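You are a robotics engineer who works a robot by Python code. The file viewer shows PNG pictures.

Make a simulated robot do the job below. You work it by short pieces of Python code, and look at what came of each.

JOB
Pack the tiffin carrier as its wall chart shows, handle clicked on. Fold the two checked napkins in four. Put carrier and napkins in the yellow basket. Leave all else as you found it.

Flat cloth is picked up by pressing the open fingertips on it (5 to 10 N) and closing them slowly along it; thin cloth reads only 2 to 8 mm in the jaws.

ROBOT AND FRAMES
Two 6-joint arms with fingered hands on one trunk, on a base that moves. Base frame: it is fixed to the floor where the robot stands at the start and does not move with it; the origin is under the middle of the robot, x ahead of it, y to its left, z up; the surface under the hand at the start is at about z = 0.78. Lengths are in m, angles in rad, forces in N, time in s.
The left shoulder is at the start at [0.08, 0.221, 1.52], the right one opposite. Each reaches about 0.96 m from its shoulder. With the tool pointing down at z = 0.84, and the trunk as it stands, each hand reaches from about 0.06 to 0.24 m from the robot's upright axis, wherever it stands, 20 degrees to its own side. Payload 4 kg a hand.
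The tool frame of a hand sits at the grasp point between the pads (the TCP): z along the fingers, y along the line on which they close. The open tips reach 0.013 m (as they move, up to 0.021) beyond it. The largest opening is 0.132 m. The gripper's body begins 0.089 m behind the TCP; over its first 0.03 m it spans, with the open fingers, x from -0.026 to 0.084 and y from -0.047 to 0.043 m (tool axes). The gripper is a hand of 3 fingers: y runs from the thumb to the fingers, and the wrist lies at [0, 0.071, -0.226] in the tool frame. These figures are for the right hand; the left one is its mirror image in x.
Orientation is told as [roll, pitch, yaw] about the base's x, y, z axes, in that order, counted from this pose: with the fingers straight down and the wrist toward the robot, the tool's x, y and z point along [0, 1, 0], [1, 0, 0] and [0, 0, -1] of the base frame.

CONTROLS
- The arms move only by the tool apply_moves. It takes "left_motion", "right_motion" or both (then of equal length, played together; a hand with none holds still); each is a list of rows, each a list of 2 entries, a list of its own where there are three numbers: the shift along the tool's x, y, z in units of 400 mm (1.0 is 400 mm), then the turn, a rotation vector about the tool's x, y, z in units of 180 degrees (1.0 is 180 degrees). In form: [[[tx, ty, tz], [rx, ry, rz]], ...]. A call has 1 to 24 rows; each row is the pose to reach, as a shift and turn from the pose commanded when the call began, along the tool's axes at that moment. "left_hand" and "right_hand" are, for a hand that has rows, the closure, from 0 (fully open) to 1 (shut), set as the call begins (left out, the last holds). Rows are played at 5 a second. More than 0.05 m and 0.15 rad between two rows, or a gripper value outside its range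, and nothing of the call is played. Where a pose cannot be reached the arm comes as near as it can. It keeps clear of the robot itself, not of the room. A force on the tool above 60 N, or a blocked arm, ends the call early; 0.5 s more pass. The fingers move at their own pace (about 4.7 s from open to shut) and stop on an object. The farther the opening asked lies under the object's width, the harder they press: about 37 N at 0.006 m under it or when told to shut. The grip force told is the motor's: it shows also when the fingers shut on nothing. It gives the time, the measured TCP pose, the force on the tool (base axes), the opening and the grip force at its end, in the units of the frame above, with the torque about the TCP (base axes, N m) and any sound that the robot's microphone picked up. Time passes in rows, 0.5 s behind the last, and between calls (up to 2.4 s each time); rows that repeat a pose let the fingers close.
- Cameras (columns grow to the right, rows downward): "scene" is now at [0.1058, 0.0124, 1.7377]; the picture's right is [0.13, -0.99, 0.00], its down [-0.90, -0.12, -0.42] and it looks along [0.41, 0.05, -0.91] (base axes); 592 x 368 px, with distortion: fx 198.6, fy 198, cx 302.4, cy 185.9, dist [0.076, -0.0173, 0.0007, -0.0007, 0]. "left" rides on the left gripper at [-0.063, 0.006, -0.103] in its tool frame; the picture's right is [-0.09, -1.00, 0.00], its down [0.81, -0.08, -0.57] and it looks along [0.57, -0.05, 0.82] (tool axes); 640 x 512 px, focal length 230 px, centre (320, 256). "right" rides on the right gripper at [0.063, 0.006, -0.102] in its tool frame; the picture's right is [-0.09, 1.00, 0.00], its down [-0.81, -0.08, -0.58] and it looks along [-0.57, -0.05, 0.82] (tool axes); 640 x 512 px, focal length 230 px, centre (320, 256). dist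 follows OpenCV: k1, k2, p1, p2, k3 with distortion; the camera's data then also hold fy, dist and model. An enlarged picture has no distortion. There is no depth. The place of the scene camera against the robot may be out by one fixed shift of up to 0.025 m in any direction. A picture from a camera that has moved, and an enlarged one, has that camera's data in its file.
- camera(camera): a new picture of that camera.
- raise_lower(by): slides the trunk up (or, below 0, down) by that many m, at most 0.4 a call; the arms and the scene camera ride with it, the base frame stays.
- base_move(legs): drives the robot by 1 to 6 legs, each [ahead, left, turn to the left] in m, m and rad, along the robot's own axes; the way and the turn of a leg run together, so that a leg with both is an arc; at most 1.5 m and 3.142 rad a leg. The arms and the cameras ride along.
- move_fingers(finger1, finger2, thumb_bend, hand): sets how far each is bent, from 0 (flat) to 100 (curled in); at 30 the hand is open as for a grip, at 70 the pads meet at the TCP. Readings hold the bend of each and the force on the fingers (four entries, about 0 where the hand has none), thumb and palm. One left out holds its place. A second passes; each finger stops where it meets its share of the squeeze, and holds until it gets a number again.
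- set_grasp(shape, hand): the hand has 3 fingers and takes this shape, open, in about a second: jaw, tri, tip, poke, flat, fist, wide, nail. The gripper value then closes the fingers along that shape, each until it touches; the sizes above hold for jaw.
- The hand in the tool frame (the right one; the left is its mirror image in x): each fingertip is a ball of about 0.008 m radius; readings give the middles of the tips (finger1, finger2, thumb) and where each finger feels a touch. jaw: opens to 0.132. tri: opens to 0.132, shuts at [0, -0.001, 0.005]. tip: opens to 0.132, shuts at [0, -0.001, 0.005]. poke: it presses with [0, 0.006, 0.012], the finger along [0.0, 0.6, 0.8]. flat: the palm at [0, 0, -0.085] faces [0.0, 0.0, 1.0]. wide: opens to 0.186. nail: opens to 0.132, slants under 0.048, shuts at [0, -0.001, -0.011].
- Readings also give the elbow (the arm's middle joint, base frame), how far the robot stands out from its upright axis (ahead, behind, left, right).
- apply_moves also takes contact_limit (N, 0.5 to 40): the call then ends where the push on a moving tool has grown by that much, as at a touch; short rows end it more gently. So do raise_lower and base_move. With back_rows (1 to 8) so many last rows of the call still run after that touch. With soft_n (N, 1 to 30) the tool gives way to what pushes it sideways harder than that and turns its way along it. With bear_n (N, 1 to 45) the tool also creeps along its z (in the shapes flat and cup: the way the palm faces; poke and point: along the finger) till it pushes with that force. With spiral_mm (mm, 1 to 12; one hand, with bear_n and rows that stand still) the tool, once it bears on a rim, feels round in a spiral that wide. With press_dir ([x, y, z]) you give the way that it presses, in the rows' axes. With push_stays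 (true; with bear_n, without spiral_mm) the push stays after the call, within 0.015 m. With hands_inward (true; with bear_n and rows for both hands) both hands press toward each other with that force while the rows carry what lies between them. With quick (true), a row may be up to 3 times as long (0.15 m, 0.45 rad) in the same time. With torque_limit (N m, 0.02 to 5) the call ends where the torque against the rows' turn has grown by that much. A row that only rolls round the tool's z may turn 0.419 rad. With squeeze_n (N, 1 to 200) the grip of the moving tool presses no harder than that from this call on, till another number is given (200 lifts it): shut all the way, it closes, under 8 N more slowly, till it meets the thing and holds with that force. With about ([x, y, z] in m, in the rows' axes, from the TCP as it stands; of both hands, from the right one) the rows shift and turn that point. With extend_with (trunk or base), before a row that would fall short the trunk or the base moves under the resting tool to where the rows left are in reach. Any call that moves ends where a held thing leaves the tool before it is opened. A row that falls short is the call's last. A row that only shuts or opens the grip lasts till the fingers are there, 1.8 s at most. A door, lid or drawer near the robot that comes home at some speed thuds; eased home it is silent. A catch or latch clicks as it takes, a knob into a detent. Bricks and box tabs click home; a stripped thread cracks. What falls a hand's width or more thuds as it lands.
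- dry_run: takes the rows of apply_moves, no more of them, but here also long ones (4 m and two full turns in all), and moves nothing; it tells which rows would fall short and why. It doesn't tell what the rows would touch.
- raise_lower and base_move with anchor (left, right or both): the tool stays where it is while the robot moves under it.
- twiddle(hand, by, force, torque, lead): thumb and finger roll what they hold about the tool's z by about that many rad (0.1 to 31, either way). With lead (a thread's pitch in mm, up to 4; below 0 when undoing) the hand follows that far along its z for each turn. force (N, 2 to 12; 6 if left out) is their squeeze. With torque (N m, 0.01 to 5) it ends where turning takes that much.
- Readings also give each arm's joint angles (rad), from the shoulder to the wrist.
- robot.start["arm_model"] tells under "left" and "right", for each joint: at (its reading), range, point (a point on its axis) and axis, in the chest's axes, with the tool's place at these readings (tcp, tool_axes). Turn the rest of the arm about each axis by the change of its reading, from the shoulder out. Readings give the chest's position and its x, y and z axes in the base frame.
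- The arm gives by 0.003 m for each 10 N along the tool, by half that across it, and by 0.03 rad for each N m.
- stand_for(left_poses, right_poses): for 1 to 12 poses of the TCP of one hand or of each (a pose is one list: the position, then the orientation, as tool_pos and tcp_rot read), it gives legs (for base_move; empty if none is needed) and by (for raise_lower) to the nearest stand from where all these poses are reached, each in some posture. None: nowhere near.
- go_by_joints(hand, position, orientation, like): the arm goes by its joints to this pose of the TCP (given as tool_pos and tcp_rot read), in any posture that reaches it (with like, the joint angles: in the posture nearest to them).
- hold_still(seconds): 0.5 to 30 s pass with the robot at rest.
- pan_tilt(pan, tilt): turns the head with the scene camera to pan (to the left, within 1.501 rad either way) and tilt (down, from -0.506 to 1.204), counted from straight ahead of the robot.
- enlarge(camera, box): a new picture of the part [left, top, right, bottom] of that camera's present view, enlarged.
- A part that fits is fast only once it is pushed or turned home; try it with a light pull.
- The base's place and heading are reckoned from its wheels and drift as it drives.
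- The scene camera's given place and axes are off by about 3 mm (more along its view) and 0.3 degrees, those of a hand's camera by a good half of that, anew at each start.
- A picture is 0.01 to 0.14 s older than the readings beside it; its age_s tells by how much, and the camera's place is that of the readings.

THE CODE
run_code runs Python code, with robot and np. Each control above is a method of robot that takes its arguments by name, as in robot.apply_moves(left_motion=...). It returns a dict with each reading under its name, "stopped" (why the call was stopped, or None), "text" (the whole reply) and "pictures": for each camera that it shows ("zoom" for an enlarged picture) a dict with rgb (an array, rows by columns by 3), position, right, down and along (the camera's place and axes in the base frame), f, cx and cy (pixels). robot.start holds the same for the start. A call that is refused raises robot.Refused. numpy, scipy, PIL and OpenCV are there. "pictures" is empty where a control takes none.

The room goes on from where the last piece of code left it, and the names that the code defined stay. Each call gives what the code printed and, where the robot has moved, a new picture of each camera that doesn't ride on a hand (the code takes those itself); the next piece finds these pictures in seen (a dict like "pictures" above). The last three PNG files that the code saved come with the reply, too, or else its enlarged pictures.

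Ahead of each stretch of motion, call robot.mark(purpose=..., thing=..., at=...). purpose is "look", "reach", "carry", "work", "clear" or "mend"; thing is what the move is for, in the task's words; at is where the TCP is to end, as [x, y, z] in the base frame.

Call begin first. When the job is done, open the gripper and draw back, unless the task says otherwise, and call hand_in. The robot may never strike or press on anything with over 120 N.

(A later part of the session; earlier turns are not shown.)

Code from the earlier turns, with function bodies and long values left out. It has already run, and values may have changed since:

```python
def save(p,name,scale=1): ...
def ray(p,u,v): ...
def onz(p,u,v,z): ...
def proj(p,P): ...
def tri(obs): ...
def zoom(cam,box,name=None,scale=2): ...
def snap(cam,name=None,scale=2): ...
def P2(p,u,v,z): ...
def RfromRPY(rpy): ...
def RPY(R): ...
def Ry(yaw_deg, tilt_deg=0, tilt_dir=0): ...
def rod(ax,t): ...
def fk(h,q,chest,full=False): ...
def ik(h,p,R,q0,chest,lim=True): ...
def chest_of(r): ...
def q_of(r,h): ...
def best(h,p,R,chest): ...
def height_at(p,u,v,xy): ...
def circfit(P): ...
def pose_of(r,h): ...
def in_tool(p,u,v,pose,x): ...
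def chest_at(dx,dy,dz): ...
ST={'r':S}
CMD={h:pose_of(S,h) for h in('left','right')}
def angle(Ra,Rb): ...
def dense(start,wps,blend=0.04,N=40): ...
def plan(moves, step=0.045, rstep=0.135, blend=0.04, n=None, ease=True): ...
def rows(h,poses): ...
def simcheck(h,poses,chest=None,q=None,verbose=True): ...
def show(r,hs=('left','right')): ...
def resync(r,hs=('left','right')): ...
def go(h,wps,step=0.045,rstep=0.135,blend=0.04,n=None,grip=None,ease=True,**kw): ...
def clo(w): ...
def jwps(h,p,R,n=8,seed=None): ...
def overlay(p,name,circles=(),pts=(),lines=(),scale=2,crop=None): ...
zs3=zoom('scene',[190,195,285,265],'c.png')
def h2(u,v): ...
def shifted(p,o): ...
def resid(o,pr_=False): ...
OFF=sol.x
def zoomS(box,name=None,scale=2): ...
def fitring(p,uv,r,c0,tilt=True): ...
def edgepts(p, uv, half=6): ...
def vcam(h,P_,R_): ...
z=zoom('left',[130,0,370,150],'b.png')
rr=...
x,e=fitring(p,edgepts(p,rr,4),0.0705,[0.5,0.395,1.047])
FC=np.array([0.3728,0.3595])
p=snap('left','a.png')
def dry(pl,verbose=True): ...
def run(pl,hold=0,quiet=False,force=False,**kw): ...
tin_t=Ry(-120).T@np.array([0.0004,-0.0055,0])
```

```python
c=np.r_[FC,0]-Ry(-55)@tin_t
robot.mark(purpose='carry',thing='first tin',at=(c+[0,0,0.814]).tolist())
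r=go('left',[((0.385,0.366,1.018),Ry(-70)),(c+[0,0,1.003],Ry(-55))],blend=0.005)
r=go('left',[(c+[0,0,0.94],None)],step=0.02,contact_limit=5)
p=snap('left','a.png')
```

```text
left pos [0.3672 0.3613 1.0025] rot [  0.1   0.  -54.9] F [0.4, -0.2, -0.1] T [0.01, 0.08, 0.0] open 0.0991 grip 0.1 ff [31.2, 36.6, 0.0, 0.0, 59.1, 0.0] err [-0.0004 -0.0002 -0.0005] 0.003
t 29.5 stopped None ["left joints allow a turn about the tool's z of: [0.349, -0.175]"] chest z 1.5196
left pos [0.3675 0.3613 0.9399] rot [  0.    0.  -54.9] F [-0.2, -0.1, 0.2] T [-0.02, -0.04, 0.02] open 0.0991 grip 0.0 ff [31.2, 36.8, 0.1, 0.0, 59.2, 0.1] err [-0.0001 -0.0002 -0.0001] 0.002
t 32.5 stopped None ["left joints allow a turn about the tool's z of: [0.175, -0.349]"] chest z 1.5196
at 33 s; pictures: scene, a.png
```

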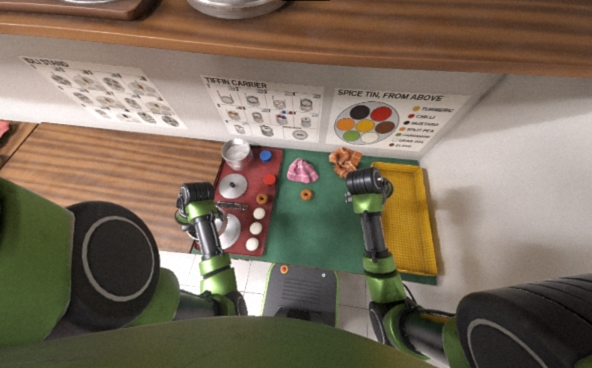

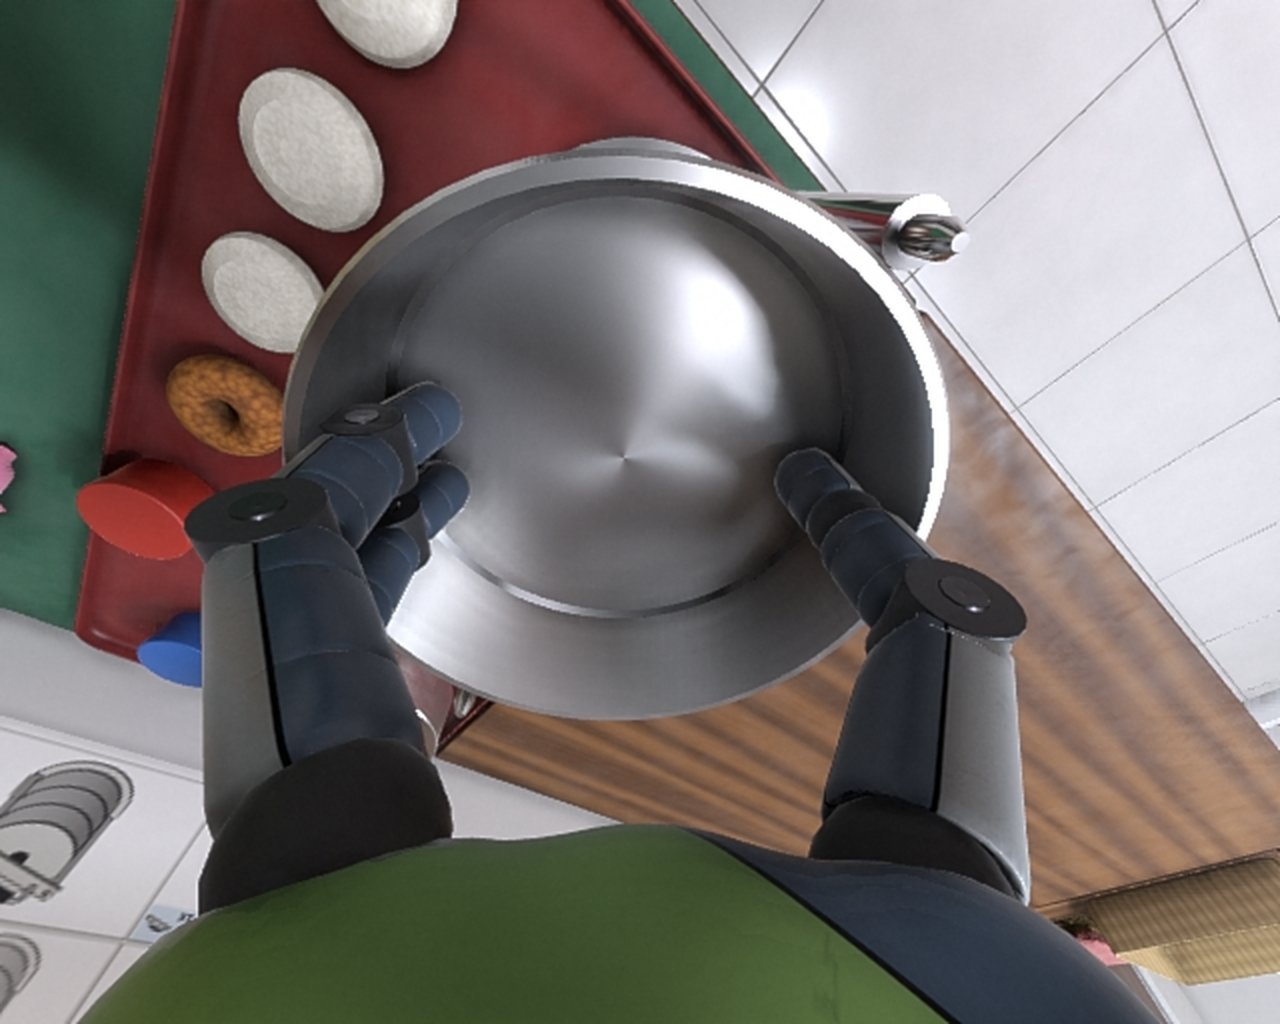

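```python
r=go('left',[(c+[0,0,0.835],None)],step=0.025)
r=go('left',[(c+[0,0,0.803],None)],step=0.004,contact_limit=5,ease=False)
print(r.get('left_touch'))
p=snap('left','a.png');zS=zoomS([190,195,285,265],'c.png')
```

```text
left pos [0.367  0.3612 0.8344] rot [  0.    0.  -54.9] F [-0.6, 0.3, 0.3] T [-0.07, -0.09, 0.01] open 0.0988 grip 0.2 ff [31.7, 36.2, 0.0, 0.0, 59.4, 0.0] err [-0.0006 -0.0003 -0.0006] 0.002
t 34.2 stopped None ["left joints allow a turn about the tool's z of: [0.524, -0.873]"] chest z 1.5196
left pos [0.3673 0.3614 0.8168] rot [ -0.1   0.2 -54.9] F [0.2, 0.0, 1.1] T [0.01, 0.1, 0.02] open 0.0991 grip 0.0 ff [34.2, 34.0, 0.0, 0.0, 61.0, 0.0] err [-0.0003 -0.0001  0.0138] 0.005
t 36.1 stopped stopped in row 7 (left hand): the force on the tool changed by as much as was asked; the commanded pose now lies on the row's line, as far along as the tool got ["left joints allow a turn about the tool's z of: [0.524, -1.047]", "stopped in row 7 (left hand): the force on the tool changed by as much as was asked; the commanded pose now lies on the row's line, as far along as the tool got"] chest z 1.5196
[[-0.0134, 0.0683, -0.0209], [0.0131, 0.0703, -0.0208], [0.0, -0.0623, -0.0229]]
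at 36 s; pictures: scene, a.png, c.png
```

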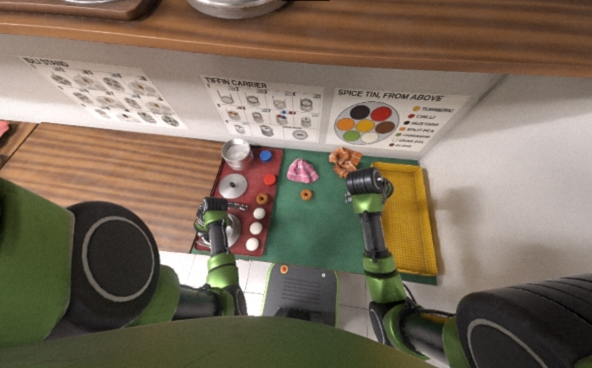

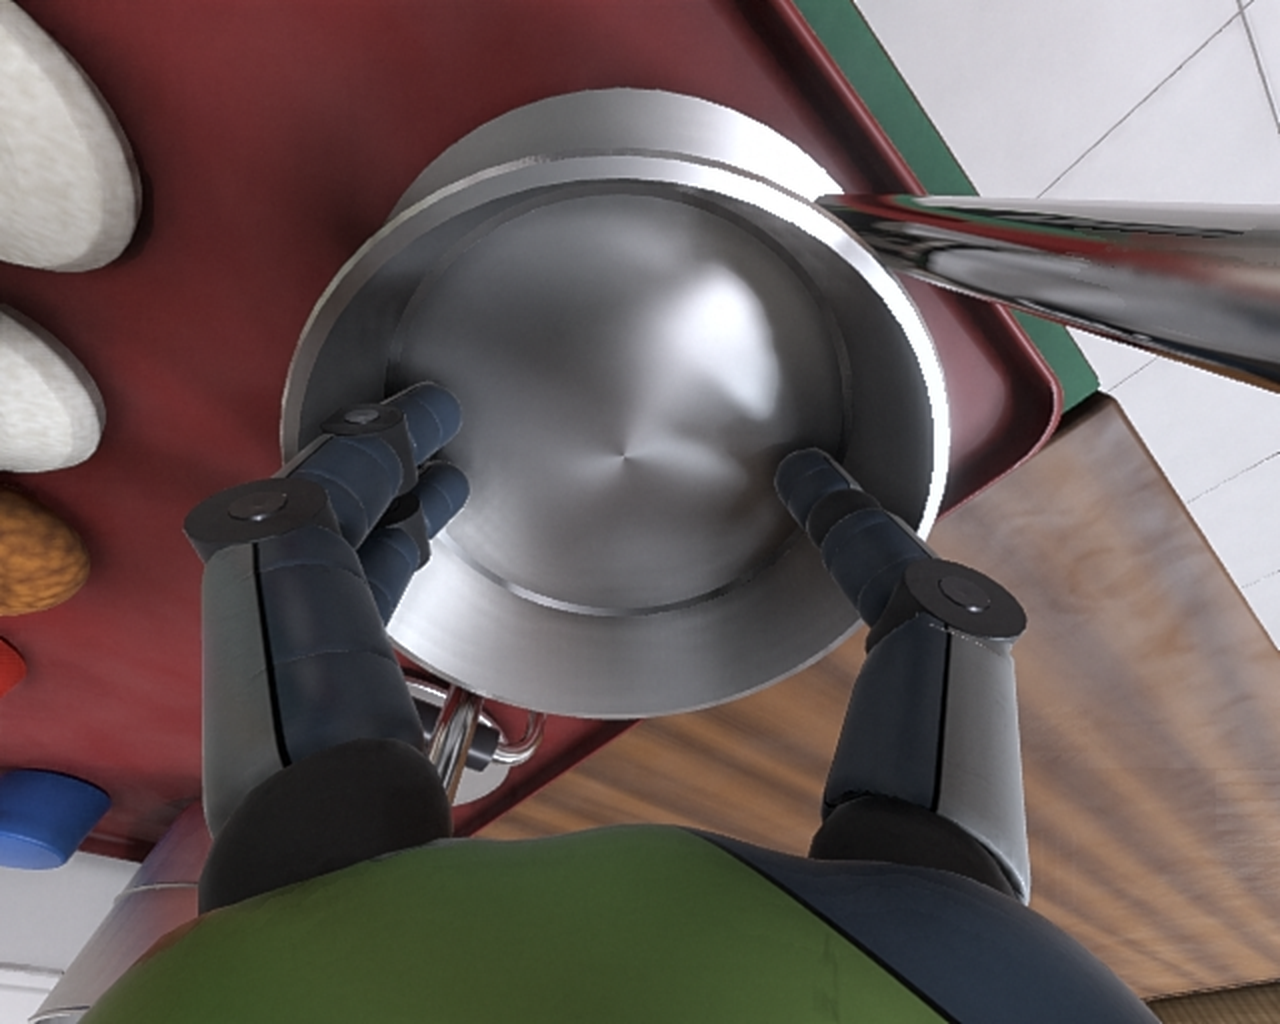

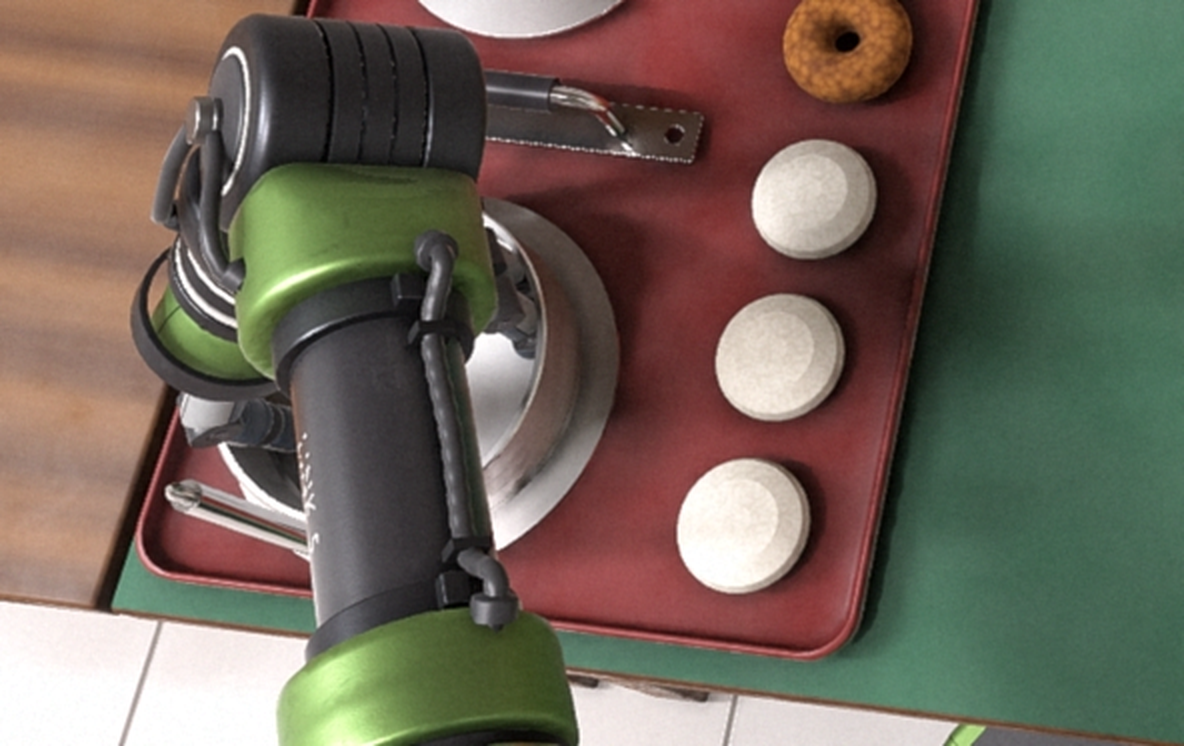

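```python
robot.mark(purpose='clear',thing='first tin',at=[0.372,0.355,0.87])
p0=CMD['left'][0]
r=run({'left':[(p0,Ry(-55))]*5},left_hand=clo(0.068))
print(r.get('left_touch'))
r=go('left',[((0.371,0.360,0.85),Ry(-55)),((0.372,0.355,0.872),None)],step=0.025)
p=snap('left','a.png');zS=zoomS([190,195,285,265],'c.png')
```

```text
left pos [0.368  0.3613 0.8164] rot [  0.    0.  -54.9] F [-0.4, 0.6, 0.9] T [-0.11, -0.08, -0.01] open 0.0666 grip 0.0 ff [0.0, 0.0, 0.0, 0.1, 0.1, 0.0] err [ 0.0007 -0.0001 -0.0004] 0.002
t 38.3 stopped None ["left joints allow a turn about the tool's z of: [0.524, -1.222]"] chest z 1.5196
None
left pos [0.3721 0.3552 0.8715] rot [  0.1   0.  -54.9] F [0.3, 0.1, -0.2] T [-0.02, 0.08, 0.01] open 0.0666 grip 0.1 ff [0.0, 0.0, 0.0, 0.0, 0.1, 0.0] err [ 0.0001  0.0002 -0.0005] 0.003
t 39.5 stopped None ["left joints allow a turn about the tool's z of: [0.349, -0.698]"] chest z 1.5196
at 39 s; pictures: scene, a.png, c.png
```

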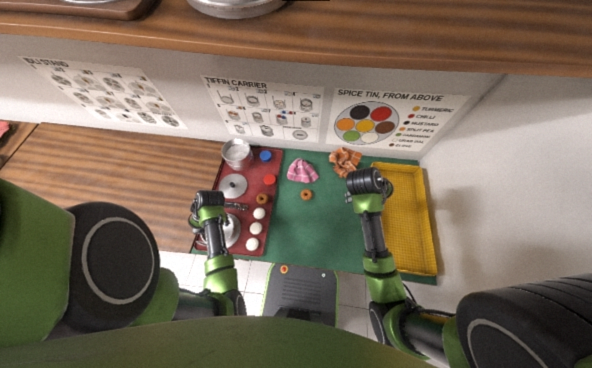

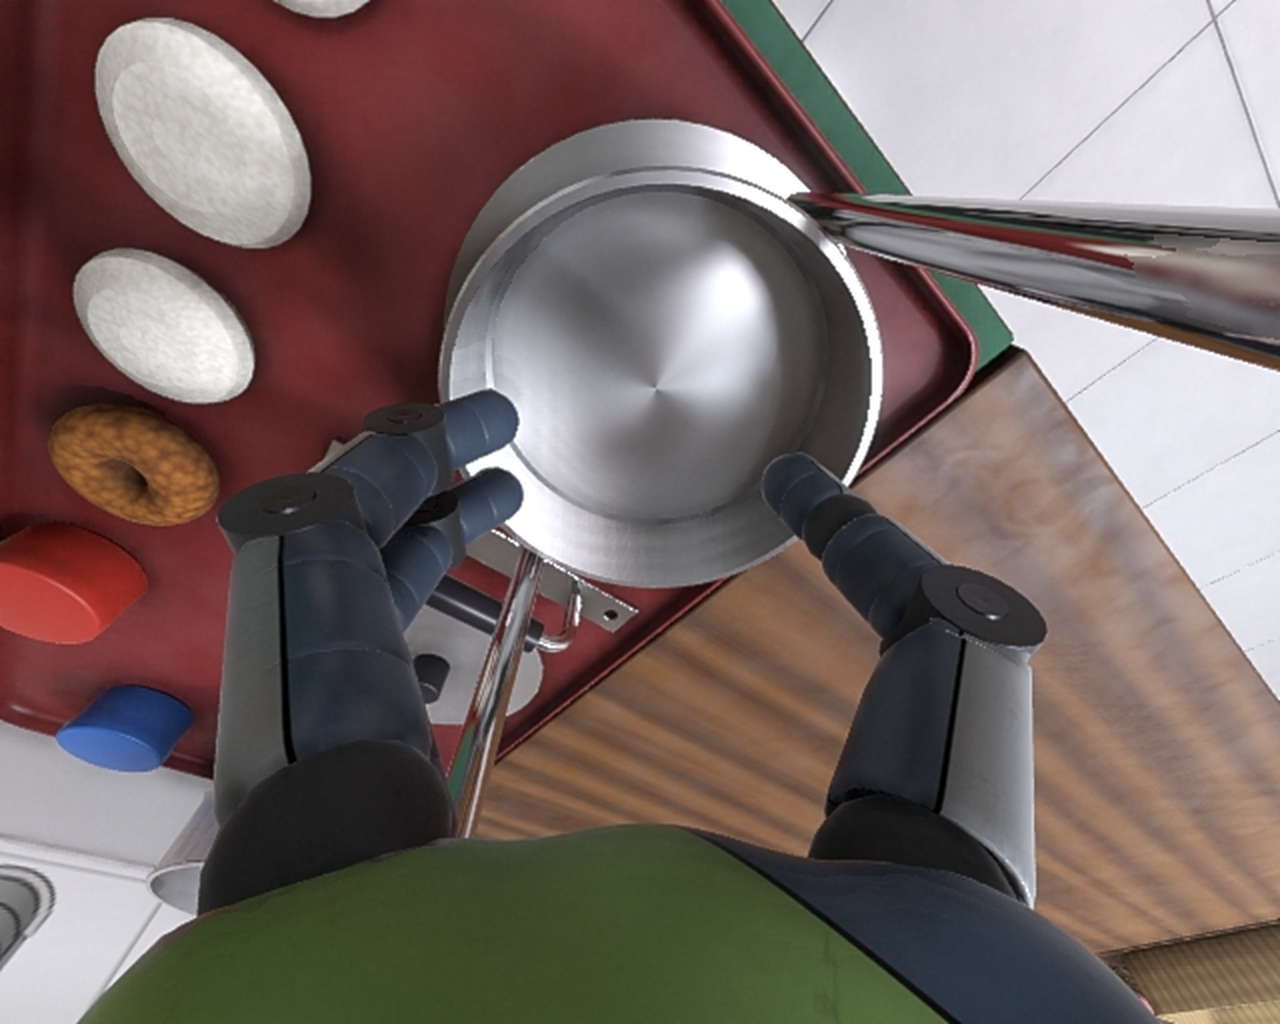

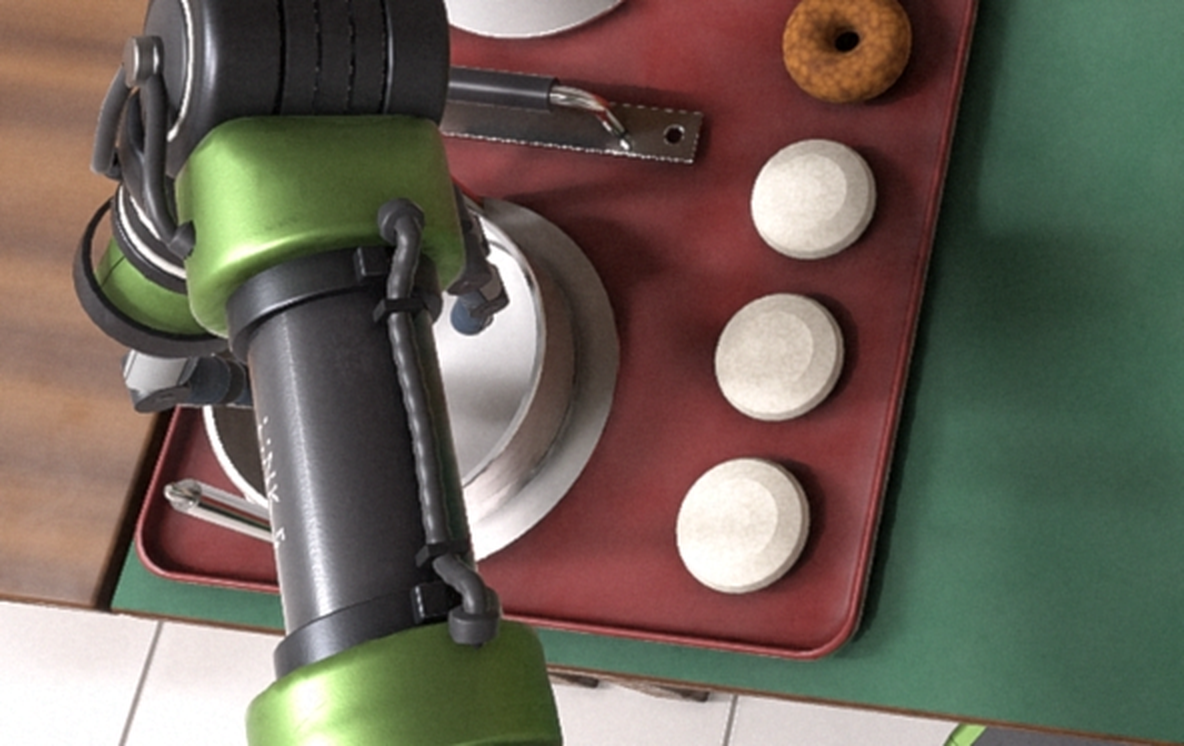

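```python
p1=p
zt1=zoom('left',[200,50,470,300],'a.png')
zi=zoom('left',[10,0,190,270],'b.png')
poseL=pose_of(ST['r'],'left')
for n,u,v,x in [('th j1',981,601,-.012),('th j2',838,518,-.010),('th tip',797,485,0.0),('f j1',287,503,-.024),('f j2',404,417,-.022),('f tip',492,417,-.012),('f j2 back',362,420,-.022),('f j1 back',218,515,-.024),('f mid back',325,455,-.02),('th j1 back',1047,620,-.012),('th mid back',905,535,-.008),('th j2 back',875,510,-.009)]:
    print(n,in_tool(p,u/2,v/2,poseL,x))
```

```text
th j1 [-0.012  -0.0569 -0.0476]
th j2 [-0.01   -0.0418 -0.0228]
th tip [ 0.     -0.0444  0.0072]
f j1 [-0.024   0.0503 -0.0506]
f j2 [-0.022   0.049  -0.0167]
f tip [-0.012   0.0391  0.0086]
f j2 back [-0.022   0.0557 -0.0196]
f j1 back [-0.024   0.0567 -0.0542]
f mid back [-0.02    0.0574 -0.0304]
th j1 back [-0.012  -0.0661 -0.0511]
th mid back [-0.008  -0.0568 -0.0244]
th j2 back [-0.009  -0.053  -0.0169]
at 39 s; pictures: a.png, b.png
```

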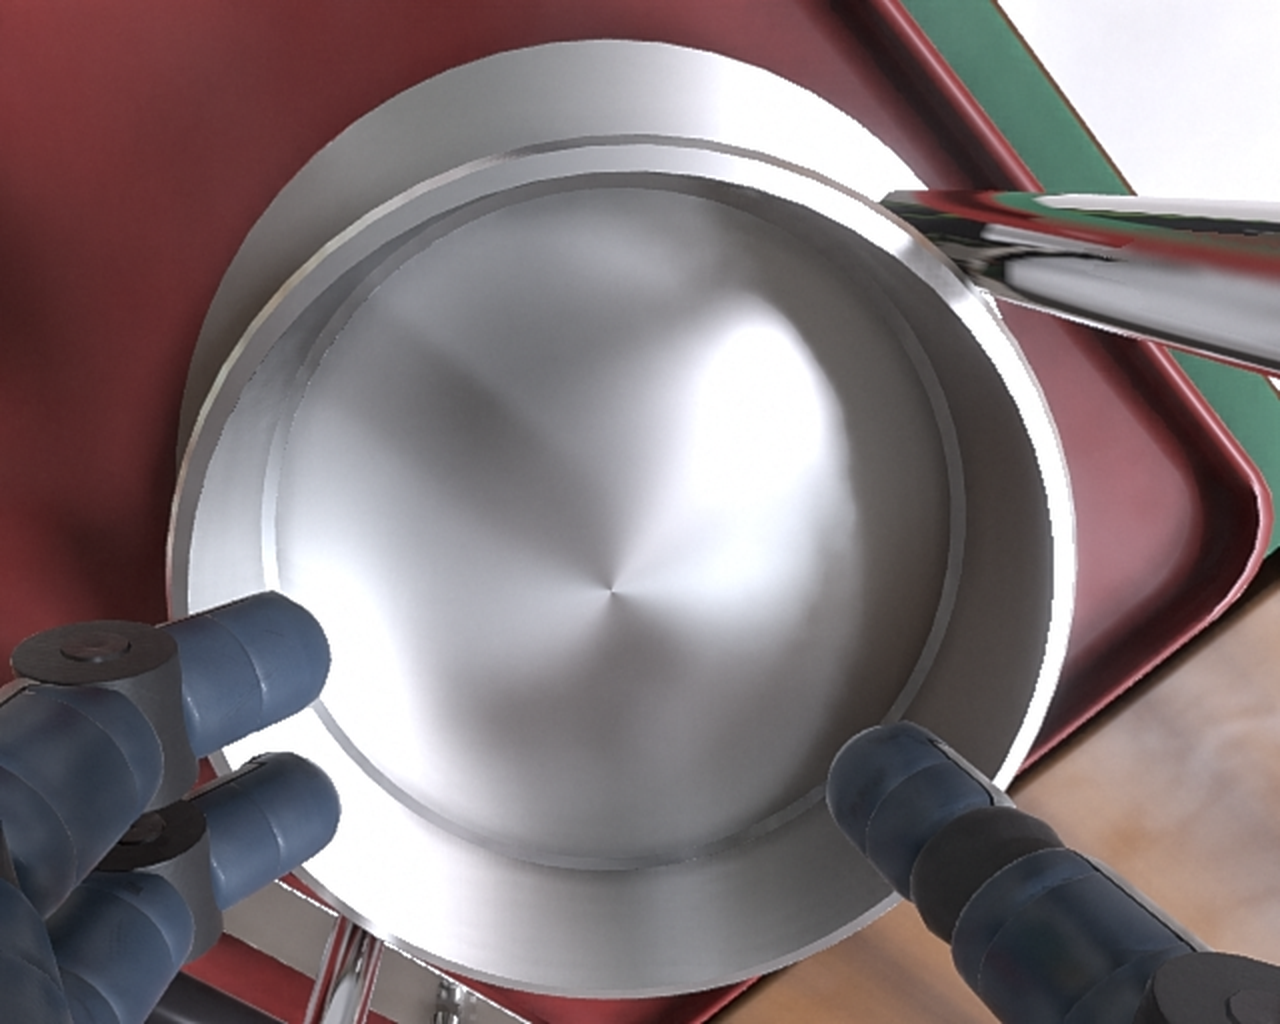

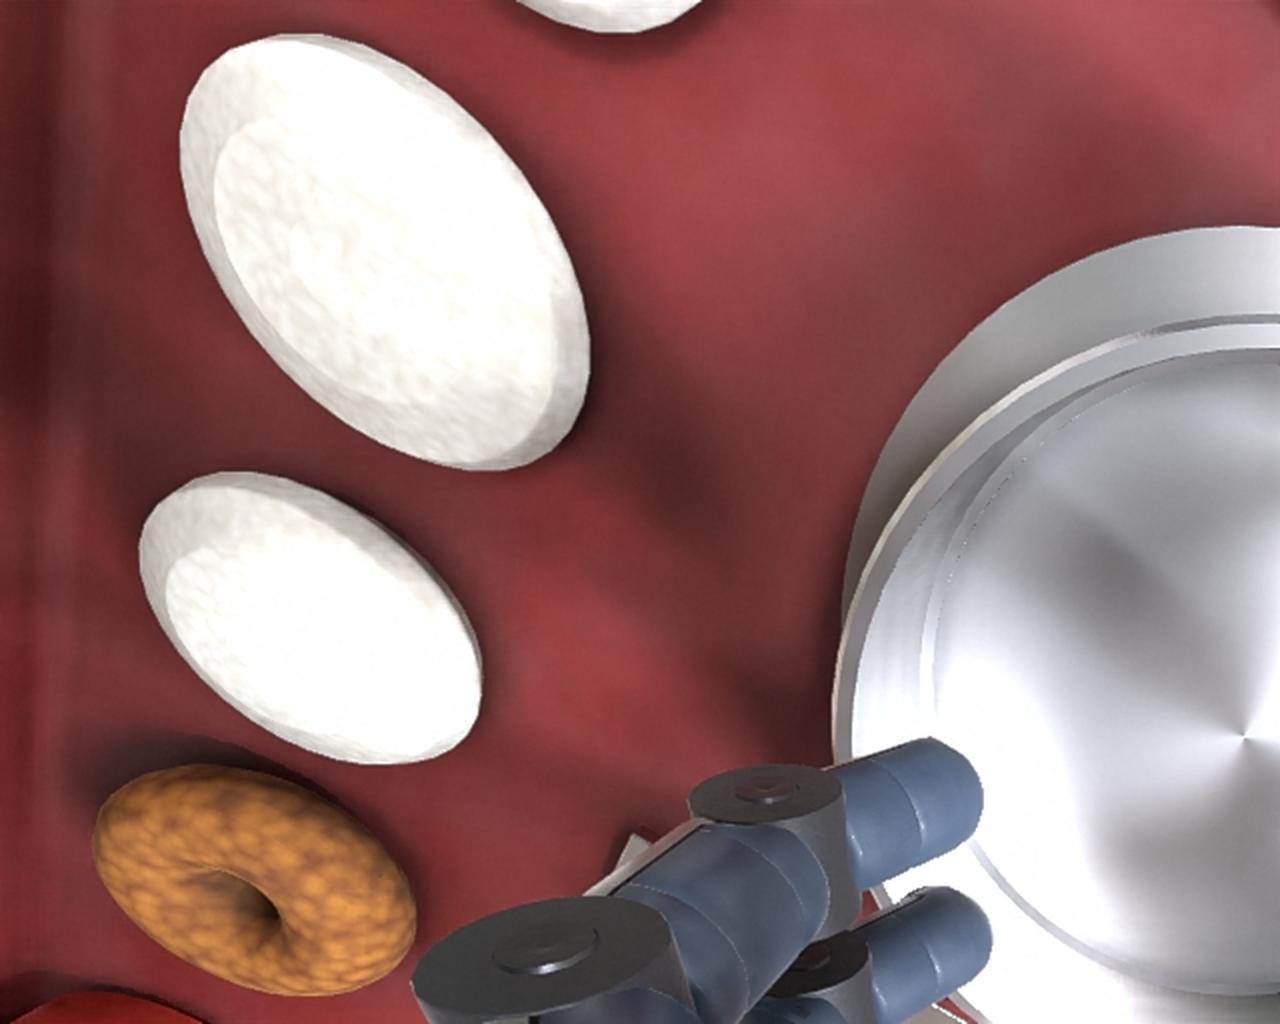

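```python
rr=[(167,570),(195,420),(290,285),(420,188),(640,143),(800,172),(920,245),(1030,370),(1076,540),(1055,700),(1015,785),(870,925),(740,980),(590,998),(450,970)]
print('tin',fitring(zt1,edgepts(zt1,rr,4),0.0705,[0.373,0.36,0.835]),fitring(zt1,edgepts(zt1,rr,4),0.0705,[0.373,0.36,0.835],False),P2(zt1,612,591,0.796))
print('plate',circfit([P2(zt1,u,v,0.789) for u,v in [(178,470),(195,345),(260,215),(400,90),(610,38),(780,75),(925,187)]]))
print('floor z',tri([(zt1,*h2(612,591)),(z,*h2(612,289))]))
ztop=[(215,180),(240,130),(228,250),(300,350),(400,395)]
zs3o=shifted(zs3,OFF)
out2=[(181,140),(205,70),(290,33),(400,65),(500,150),(570,255),(591,350),(570,435),(495,471),(400,450),(290,380),(215,280)]
for zz in (0.79,0.795,0.80): print(zz,circfit([P2(zi,u,v,zz) for u,v in out2]),circfit([P2(zs3o,u,v,zz) for u,v in [(715,357),(735,312),(780,293),(825,310),(845,355),(825,400),(780,420),(735,402)]]))
for zz in (0.80,0.805,0.81): print('top',zz,circfit([P2(zi,u,v,zz) for u,v in ztop]),circfit([P2(zs3o,u,v,zz) for u,v in [(770,310),(800,322),(814,350),(800,382),(770,394)]]))
outv=[(93,850),(120,790),(200,764),(300,785),(385,845),(416,920),(390,975),(320,996),(230,980),(135,920)]
for zz in (0.79,0.795,0.80): print('vada',zz,circfit([P2(zi,u,v,zz) for u,v in outv]))
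```

```text
tin (array([0.3703, 0.3618, 0.8354, 0.0243, 0.0083]), np.float64(0.000477616511036269)) (array([0.3697, 0.3618, 0.8346, 0.    , 0.    ]), np.float64(0.0006310915131460676)) [0.3687 0.3611 0.796 ]
plate (array([0.3694, 0.3585]), np.float64(0.08162953039483765), np.float64(0.0001512700618361701))
floor z (array([0.3718, 0.3612, 0.7896]), [0.0022, 0.0022])
0.79 (array([0.4028, 0.2042]), np.float64(0.029038501496663868), np.float64(0.0014598627607843306)) (array([0.4017, 0.2057]), np.float64(0.02823347214267002), np.float64(0.0012812925124127857))
0.795 (array([0.4006, 0.2072]), np.float64(0.028249840402240024), np.float64(0.0014202141252383123)) (array([0.4007, 0.2044]), np.float64(0.028082661392970963), np.float64(0.0012744484132042912))
0.8 (array([0.3985, 0.2102]), np.float64(0.027461179307814627), np.float64(0.0013805654896907361)) (array([0.3997, 0.2031]), np.float64(0.027931850643269817), np.float64(0.0012676043139932605))
top 0.8 (array([0.4025, 0.2035]), np.float64(0.016621469300290733), np.float64(3.618619698813469e-05)) (array([0.4005, 0.2073]), np.float64(0.01842887550067231), np.float64(0.000809935097071203))
top 0.805 (array([0.4002, 0.2067]), np.float64(0.0161441152135535), np.float64(3.5146961000136895e-05)) (array([0.3995, 0.2059]), np.float64(0.018329373589185915), np.float64(0.0008055620635504628))
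top 0.81 (array([0.398 , 0.2098]), np.float64(0.015666761126812718), np.float64(3.4107725015317114e-05)) (array([0.3985, 0.2046]), np.float64(0.01822987167769946), np.float64(0.0008011890300282688))
vada 0.79 (array([0.5524, 0.2072]), np.float64(0.0344311050734046), np.float64(0.004452306751249843))
vada 0.795 (array([0.5462, 0.2101]), np.float64(0.03349598543533777), np.float64(0.0043313858726127565))
vada 0.8 (array([0.54 , 0.213]), np.float64(0.032560865797284004), np.float64(0.004210464993987188))
at 39 s; pictures: none, as the robot has not moved
```

```python
def hand_spheres(w,side=-1):
    t=w/2+0.0075;j2=0.0255+0.325*w;j1=0.045+0.12*w;Ssp=[]
    for x,sg in((0.012,1),(-0.012,1),(0,-1)):
        ch_=[(t,0.005,0.008),(j2,-0.017,0.0105),(0.68*j2+0.32*j1+0.001,-0.028,0.012),(j1,-0.05,0.012),(0.025,-0.09,0.014)]
        for a,b in zip(ch_[:-1],ch_[1:]):
            for s in np.linspace(0,1,5)[:-1]:
                v=np.array(a)*(1-s)+np.array(b)*s;Ssp.append((x,sg*(v[0]+(0.001 if sg<0 else 0)),v[1],v[2]))
    for y in(-0.02,0,0.018):
        for zz in(-0.105,-0.125): Ssp.append((0,y,zz,0.03))
    for x in(0.035,0.05): Ssp.append((side*x,0.006,-0.11,0.01))
    Ssp+= [(side*0.068,0.006,-0.11,0.022),(0,0.008,-0.15,0.042),(0,0.025,-0.172,0.042),(0,0.048,-0.2,0.045),(0,0.071,-0.226,0.062)]
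    return np.array(Ssp)
POSTS=[np.array([0.4505,0.361]),np.array([0.2940,0.358])]
def clear(P_,R_,w,tc,rimz,extra=None):
    s=hand_spheres(w);X=P_+s[:,:3]@R_.T;r_=s[:,3]
    rho=np.linalg.norm(X[:,:2]-tc,axis=1)
    dt=np.hypot(np.maximum(np.abs(rho-0.069)-0.0015,0),np.maximum(X[:,2]-rimz,0))-r_
    dp=np.min([np.hypot(np.linalg.norm(X[:,:2]-q,axis=1),np.maximum(X[:,2]-0.962,0))-r_-0.0055 for q in POSTS],axis=0)
    return dt.min(),dp.min()
TC=np.array([0.371,0.3608])
def place_pose(d,sgn,lean,cx,h,floor):
    yaw=d-90 if sgn>0 else d+90
    R_=Ry(yaw,lean,d);C=np.r_[TC+cx*np.array([np.cos(np.radians(d)),np.sin(np.radians(d))]),floor+h]
    return C-R_@[0,0,0.005],R_,(yaw+180)%360-180
for lean,h in((0,0.03),(15,0.026),(22,0.022),(22,0.026),(30,0.02)):
    print(lean,h,[round(clear(*place_pose(45,1,lean,cx,h,0.795)[:2],0.062,TC,0.835)[0],4) for cx in(0.028,0.031,0.034)])
cc=chest_of(ST['r'])
for d in range(0,360,15):
    s=''
    for sgn in(1,-1):
        P_,R_,yaw=place_pose(d,sgn,22,0.033,0.024,0.795)
        b=best('left',P_,R_,cc);b2=best('left',P_+[0,0,0.05],R_,cc)
        s+='  | yaw %4d post %.3f ik %s %s'%(yaw,min(clear(P_+[0,0,dz],R_,0.062,TC,0.835)[1] for dz in(0,0.03,0.05)),'%.2f'%b[0] if b else ' -- ','%.2f'%b2[0] if b2 else ' -- ')
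    print(d,s)
```

```text
0 0.03 [np.float64(0.0002), np.float64(-0.0018), np.float64(-0.004)]
15 0.026 [np.float64(0.0024), np.float64(0.0004), np.float64(-0.0017)]
22 0.022 [np.float64(0.0029), np.float64(0.0011), np.float64(-0.0009)]
22 0.026 [np.float64(0.0035), np.float64(0.0016), np.float64(-0.0005)]
30 0.02 [np.float64(0.0044), np.float64(0.0027), np.float64(0.0007)]
0   | yaw  -90 post -0.022 ik 0.66 0.62  | yaw   90 post -0.000 ik 0.16 0.04
15   | yaw  -75 post -0.004 ik 0.68 0.64  | yaw  105 post -0.000 ik 0.31 0.20
30   | yaw  -60 post 0.011 ik 0.72 0.67  | yaw  120 post -0.005 ik 0.48 0.38
45   | yaw  -45 post 0.007 ik 0.68 0.58  | yaw  135 post -0.006 ik 0.69 0.59
60   | yaw  -30 post 0.004 ik 0.47 0.37  | yaw  150 post -0.001 ik 0.72 0.67
75   | yaw  -15 post 0.007 ik 0.30 0.19  | yaw  165 post 0.007 ik 0.68 0.64
90   | yaw    0 post 0.010 ik 0.16 0.04  | yaw -180 post 0.007 ik 0.66 0.62
105   | yaw   15 post 0.005 ik 0.04  --   | yaw -165 post 0.006 ik 0.49 0.48
120   | yaw   30 post 0.001 ik  --   --   | yaw -150 post 0.002 ik  --   -- 
135   | yaw   45 post -0.003 ik  --   --   | yaw -135 post 0.004 ik 0.38 0.27
150   | yaw   60 post -0.004 ik  --   --   | yaw -120 post 0.008 ik 0.65 0.54
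165   | yaw   75 post -0.012 ik  --   --   | yaw -105 post -0.001 ik 0.80 0.70
180   | yaw   90 post -0.019 ik  --   --   | yaw  -90 post -0.003 ik 0.61 0.51
195   | yaw  105 post -0.001 ik  --   --   | yaw  -75 post 0.001 ik 0.45 0.34
210   | yaw  120 post 0.011 ik 0.07  --   | yaw  -60 post -0.004 ik 0.30 0.19
225   | yaw  135 post 0.005 ik 0.18 0.06  | yaw  -45 post -0.003 ik 0.17 0.05
240   | yaw  150 post 0.001 ik 0.31 0.19  | yaw  -30 post 0.001 ik 0.06  -- 
255   | yaw  165 post 0.004 ik 0.45 0.35  | yaw  -15 post 0.005 ik  --   -- 
270   | yaw -180 post 0.007 ik 0.62 0.52  | yaw    0 post 0.008 ik  --   -- 
285   | yaw -165 post 0.007 ik 0.74 0.71  | yaw   15 post 0.007 ik  --   -- 
300   | yaw -150 post 0.001 ik 0.65 0.53  | yaw   30 post 0.004 ik  --   -- 
315   | yaw -135 post -0.005 ik 0.37 0.26  | yaw   45 post 0.007 ik  --   -- 
330   | yaw -120 post -0.006 ik  --   --   | yaw   60 post 0.010 ik  --   -- 
345   | yaw -105 post -0.011 ik 0.52 0.50  | yaw   75 post 0.000 ik 0.04  --
at 39 s; pictures: none, as the robot has not moved
```

```python
qnom=np.array([0.5,-0.3,1.7,-0.7,-1.4,-1.5])
def ikm(P_,R_,h='left',q0=None):
    q,e,mg=ik(h,P_,R_,qnom if q0 is None else q0,chest_of(ST['r']))
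    return (mg if e<1e-3 else -1),q
def search_place(d,cx,w,floor,rimz,hs,leans=(0,8,15,22),yawr=(-128,12),postc=0.007):
    u=np.array([np.cos(np.radians(d)),np.sin(np.radians(d))])
    for h in hs:
        c_=[]
        for lean in leans:
            for y0 in (d-90,d+90,d-270,d-450):
                for dy in(-10,0,10):
                    yaw=y0+dy
                    if not yawr[0]<=yaw<=yawr[1]: continue
                    R_=Ry(yaw,lean,d);P_=np.r_[TC+cx*u,floor+h]-R_@[0,0,0.005]
                    dt,_=clear(P_,R_,w,TC,rimz)
                    if dt<-0.0003: continue
                    dp=min(clear(P_+[0,0,dz],R_,w,TC,rimz)[1] for dz in(0,0.02,0.04))
                    if dp<postc: continue
                    mg=min(ikm(P_,R_)[0],ikm(P_+[0,0,0.035],R_)[0])
                    if mg<0.05: continue
                    c_.append((round(dp,4),round(dt,4),round(mg,2),h,lean,yaw))
        if c_: return max(c_)
for d in list(range(0,360,15)):
    print(d,search_place(d,0.033,0.061,0.795,0.835,(0.022,0.026,0.030,0.034,0.038,0.042)))
```

```text
0 (np.float64(0.0076), np.float64(0.0027), np.float64(0.68), 0.038, 0, -100)
15 (np.float64(0.0077), np.float64(-0.0001), np.float64(0.65), 0.038, 22, -65)
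30 (np.float64(0.0114), np.float64(0.0001), np.float64(0.69), 0.022, 22, -60)
45 (np.float64(0.0113), np.float64(0.0022), np.float64(0.71), 0.022, 22, -55)
60 (np.float64(0.0073), np.float64(0.0022), np.float64(0.48), 0.022, 22, -40)
75 (np.float64(0.0071), np.float64(0.0001), np.float64(0.23), 0.022, 22, -15)
90 (np.float64(0.0126), np.float64(0.0008), np.float64(0.11), 0.022, 15, -10)
105 None
120 None
135 (np.float64(0.0086), np.float64(0.0022), np.float64(0.57), 0.022, 22, -125)
150 (np.float64(0.0079), np.float64(0.0001), np.float64(0.58), 0.022, 22, -120)
165 (np.float64(0.0079), np.float64(-0.0001), np.float64(0.56), 0.038, 22, -115)
180 None
195 (np.float64(0.0084), np.float64(0.0008), np.float64(0.36), 0.022, 15, -65)
210 (np.float64(0.012), np.float64(0.0008), np.float64(0.2), 0.022, 15, -50)
225 (np.float64(0.0133), np.float64(0.0001), np.float64(0.14), 0.03, 15, -45)
240 (np.float64(0.0123), np.float64(0.0008), np.float64(0.08), 0.042, 15, -40)
255 None
270 None
285 None
300 None
315 None
330 (np.float64(0.0075), np.float64(0.0001), np.float64(0.13), 0.03, 15, -120)
345 (np.float64(0.0093), np.float64(0.0), np.float64(0.56), 0.026, 8, -115)
at 39 s; pictures: none, as the robot has not moved
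```

```python
def pathclear(poses,w,rimz,item=None):
    a=[clear(P_,R_,w,TC,rimz) for P_,R_ in poses];o=[min(x[0] for x in a),min(x[1] for x in a)]
    if item:
        r_,hh=item;an=np.linspace(0,2*np.pi,24);m=9
        for P_,R_ in poses:
            X=P_+np.c_[r_*np.cos(an),r_*np.sin(an),np.full(24,0.005+hh)]@R_.T
            rho=np.linalg.norm(X[:,:2]-TC,axis=1);m=min(m,np.hypot(np.maximum(np.abs(rho-0.069)-0.0015,0),np.maximum(X[:,2]-rimz,0)).min())
        o.append(m)
    return np.round(o,4)
def chk(wps,w,rimz,item=None,start=None,blend=0.02):
    return pathclear(dense(start or CMD['left'],wps,blend,10),w,rimz,item)
def ppose(d,yaw,lean,cx,h,floor):
    R_=Ry(yaw,lean,d);return np.r_[TC+cx*np.array([np.cos(np.radians(d)),np.sin(np.radians(d))]),floor+h]-R_@[0,0,0.005],R_
w1=[((0.385,0.28,0.872),Ry(-55)),((0.4012,0.2052,0.86),Ry(-60)),((0.4012,0.2052,0.7990),None)]
print(chk(w1,0.0666,0.835))
robot.mark(purpose='reach',thing='first idli',at=[0.4012,0.2052,0.799])
r=go('left',w1,step=0.03,blend=0.025)
p=snap('left','a.png')
```

```text
[0.0197 0.0296]
left pos [0.4017 0.205  0.7991] rot [ -0.2  -0.2 -60. ] F [0.2, 0.5, 1.2] T [-0.08, 0.01, 0.03] open 0.0666 grip 0.1 ff [0.0, 0.0, 0.1, 0.0, 0.1, 0.0] err [ 0.0005 -0.0002  0.0001] 0.005
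t 41.5 stopped None ["left joints allow a turn about the tool's z of: [1.745, -1.047]"] chest z 1.5197
at 42 s; pictures: scene, a.png
```

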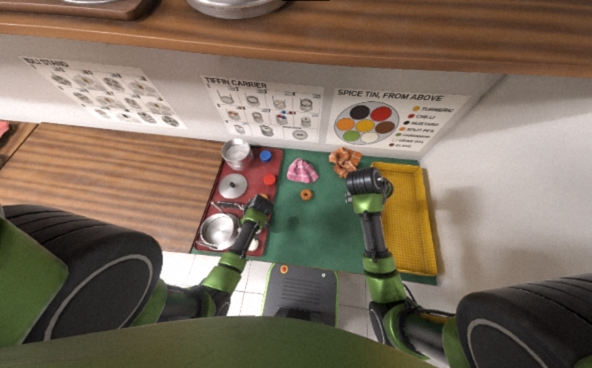

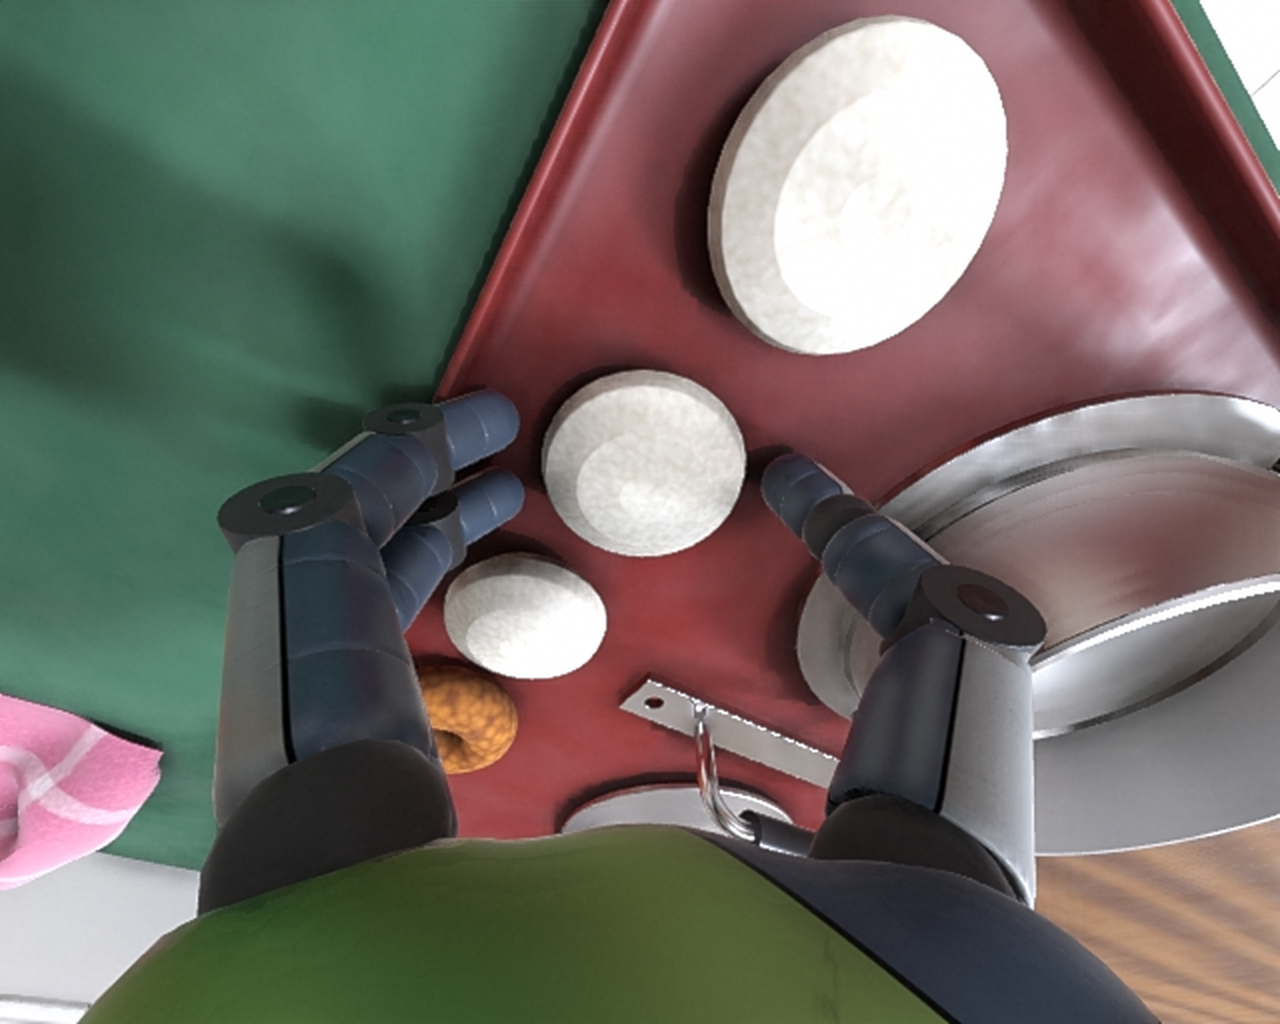

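```python
oi=[(541,465),(565,402),(640,369),(715,395),(747,465),(720,527),(640,556),(570,531)]
o3=[(708,225),(735,120),(810,40),(895,15),(975,55),(1008,140),(985,240),(915,325),(830,355),(745,320)]
for zz in (0.788,0.792,0.796): print(zz,circfit([P2(p,u,v,zz) for u,v in oi]),circfit([P2(p,u,v,zz) for u,v in o3]))
z=zoom('left',[420,180,640,340],'a.png')
z=zoom('left',[250,160,400,290],'b.png',1)
```

```text
0.788 (array([0.4035, 0.2076]), np.float64(0.029825374867351758), np.float64(0.0007953272430982761)) (array([0.3276, 0.2065]), np.float64(0.02929411119141845), np.float64(0.0008609750385198227))
0.792 (array([0.4016, 0.2063]), np.float64(0.02877887048604334), np.float64(0.0007674210240436428)) (array([0.3283, 0.2052]), np.float64(0.028266247640842658), np.float64(0.0008307653880460994))
0.796 (array([0.3997, 0.2049]), np.float64(0.027732366104731492), np.float64(0.0007395148049861855)) (array([0.3291, 0.2039]), np.float64(0.027238384090266594), np.float64(0.0008005557375716059))
at 42 s; pictures: a.png, b.png
```

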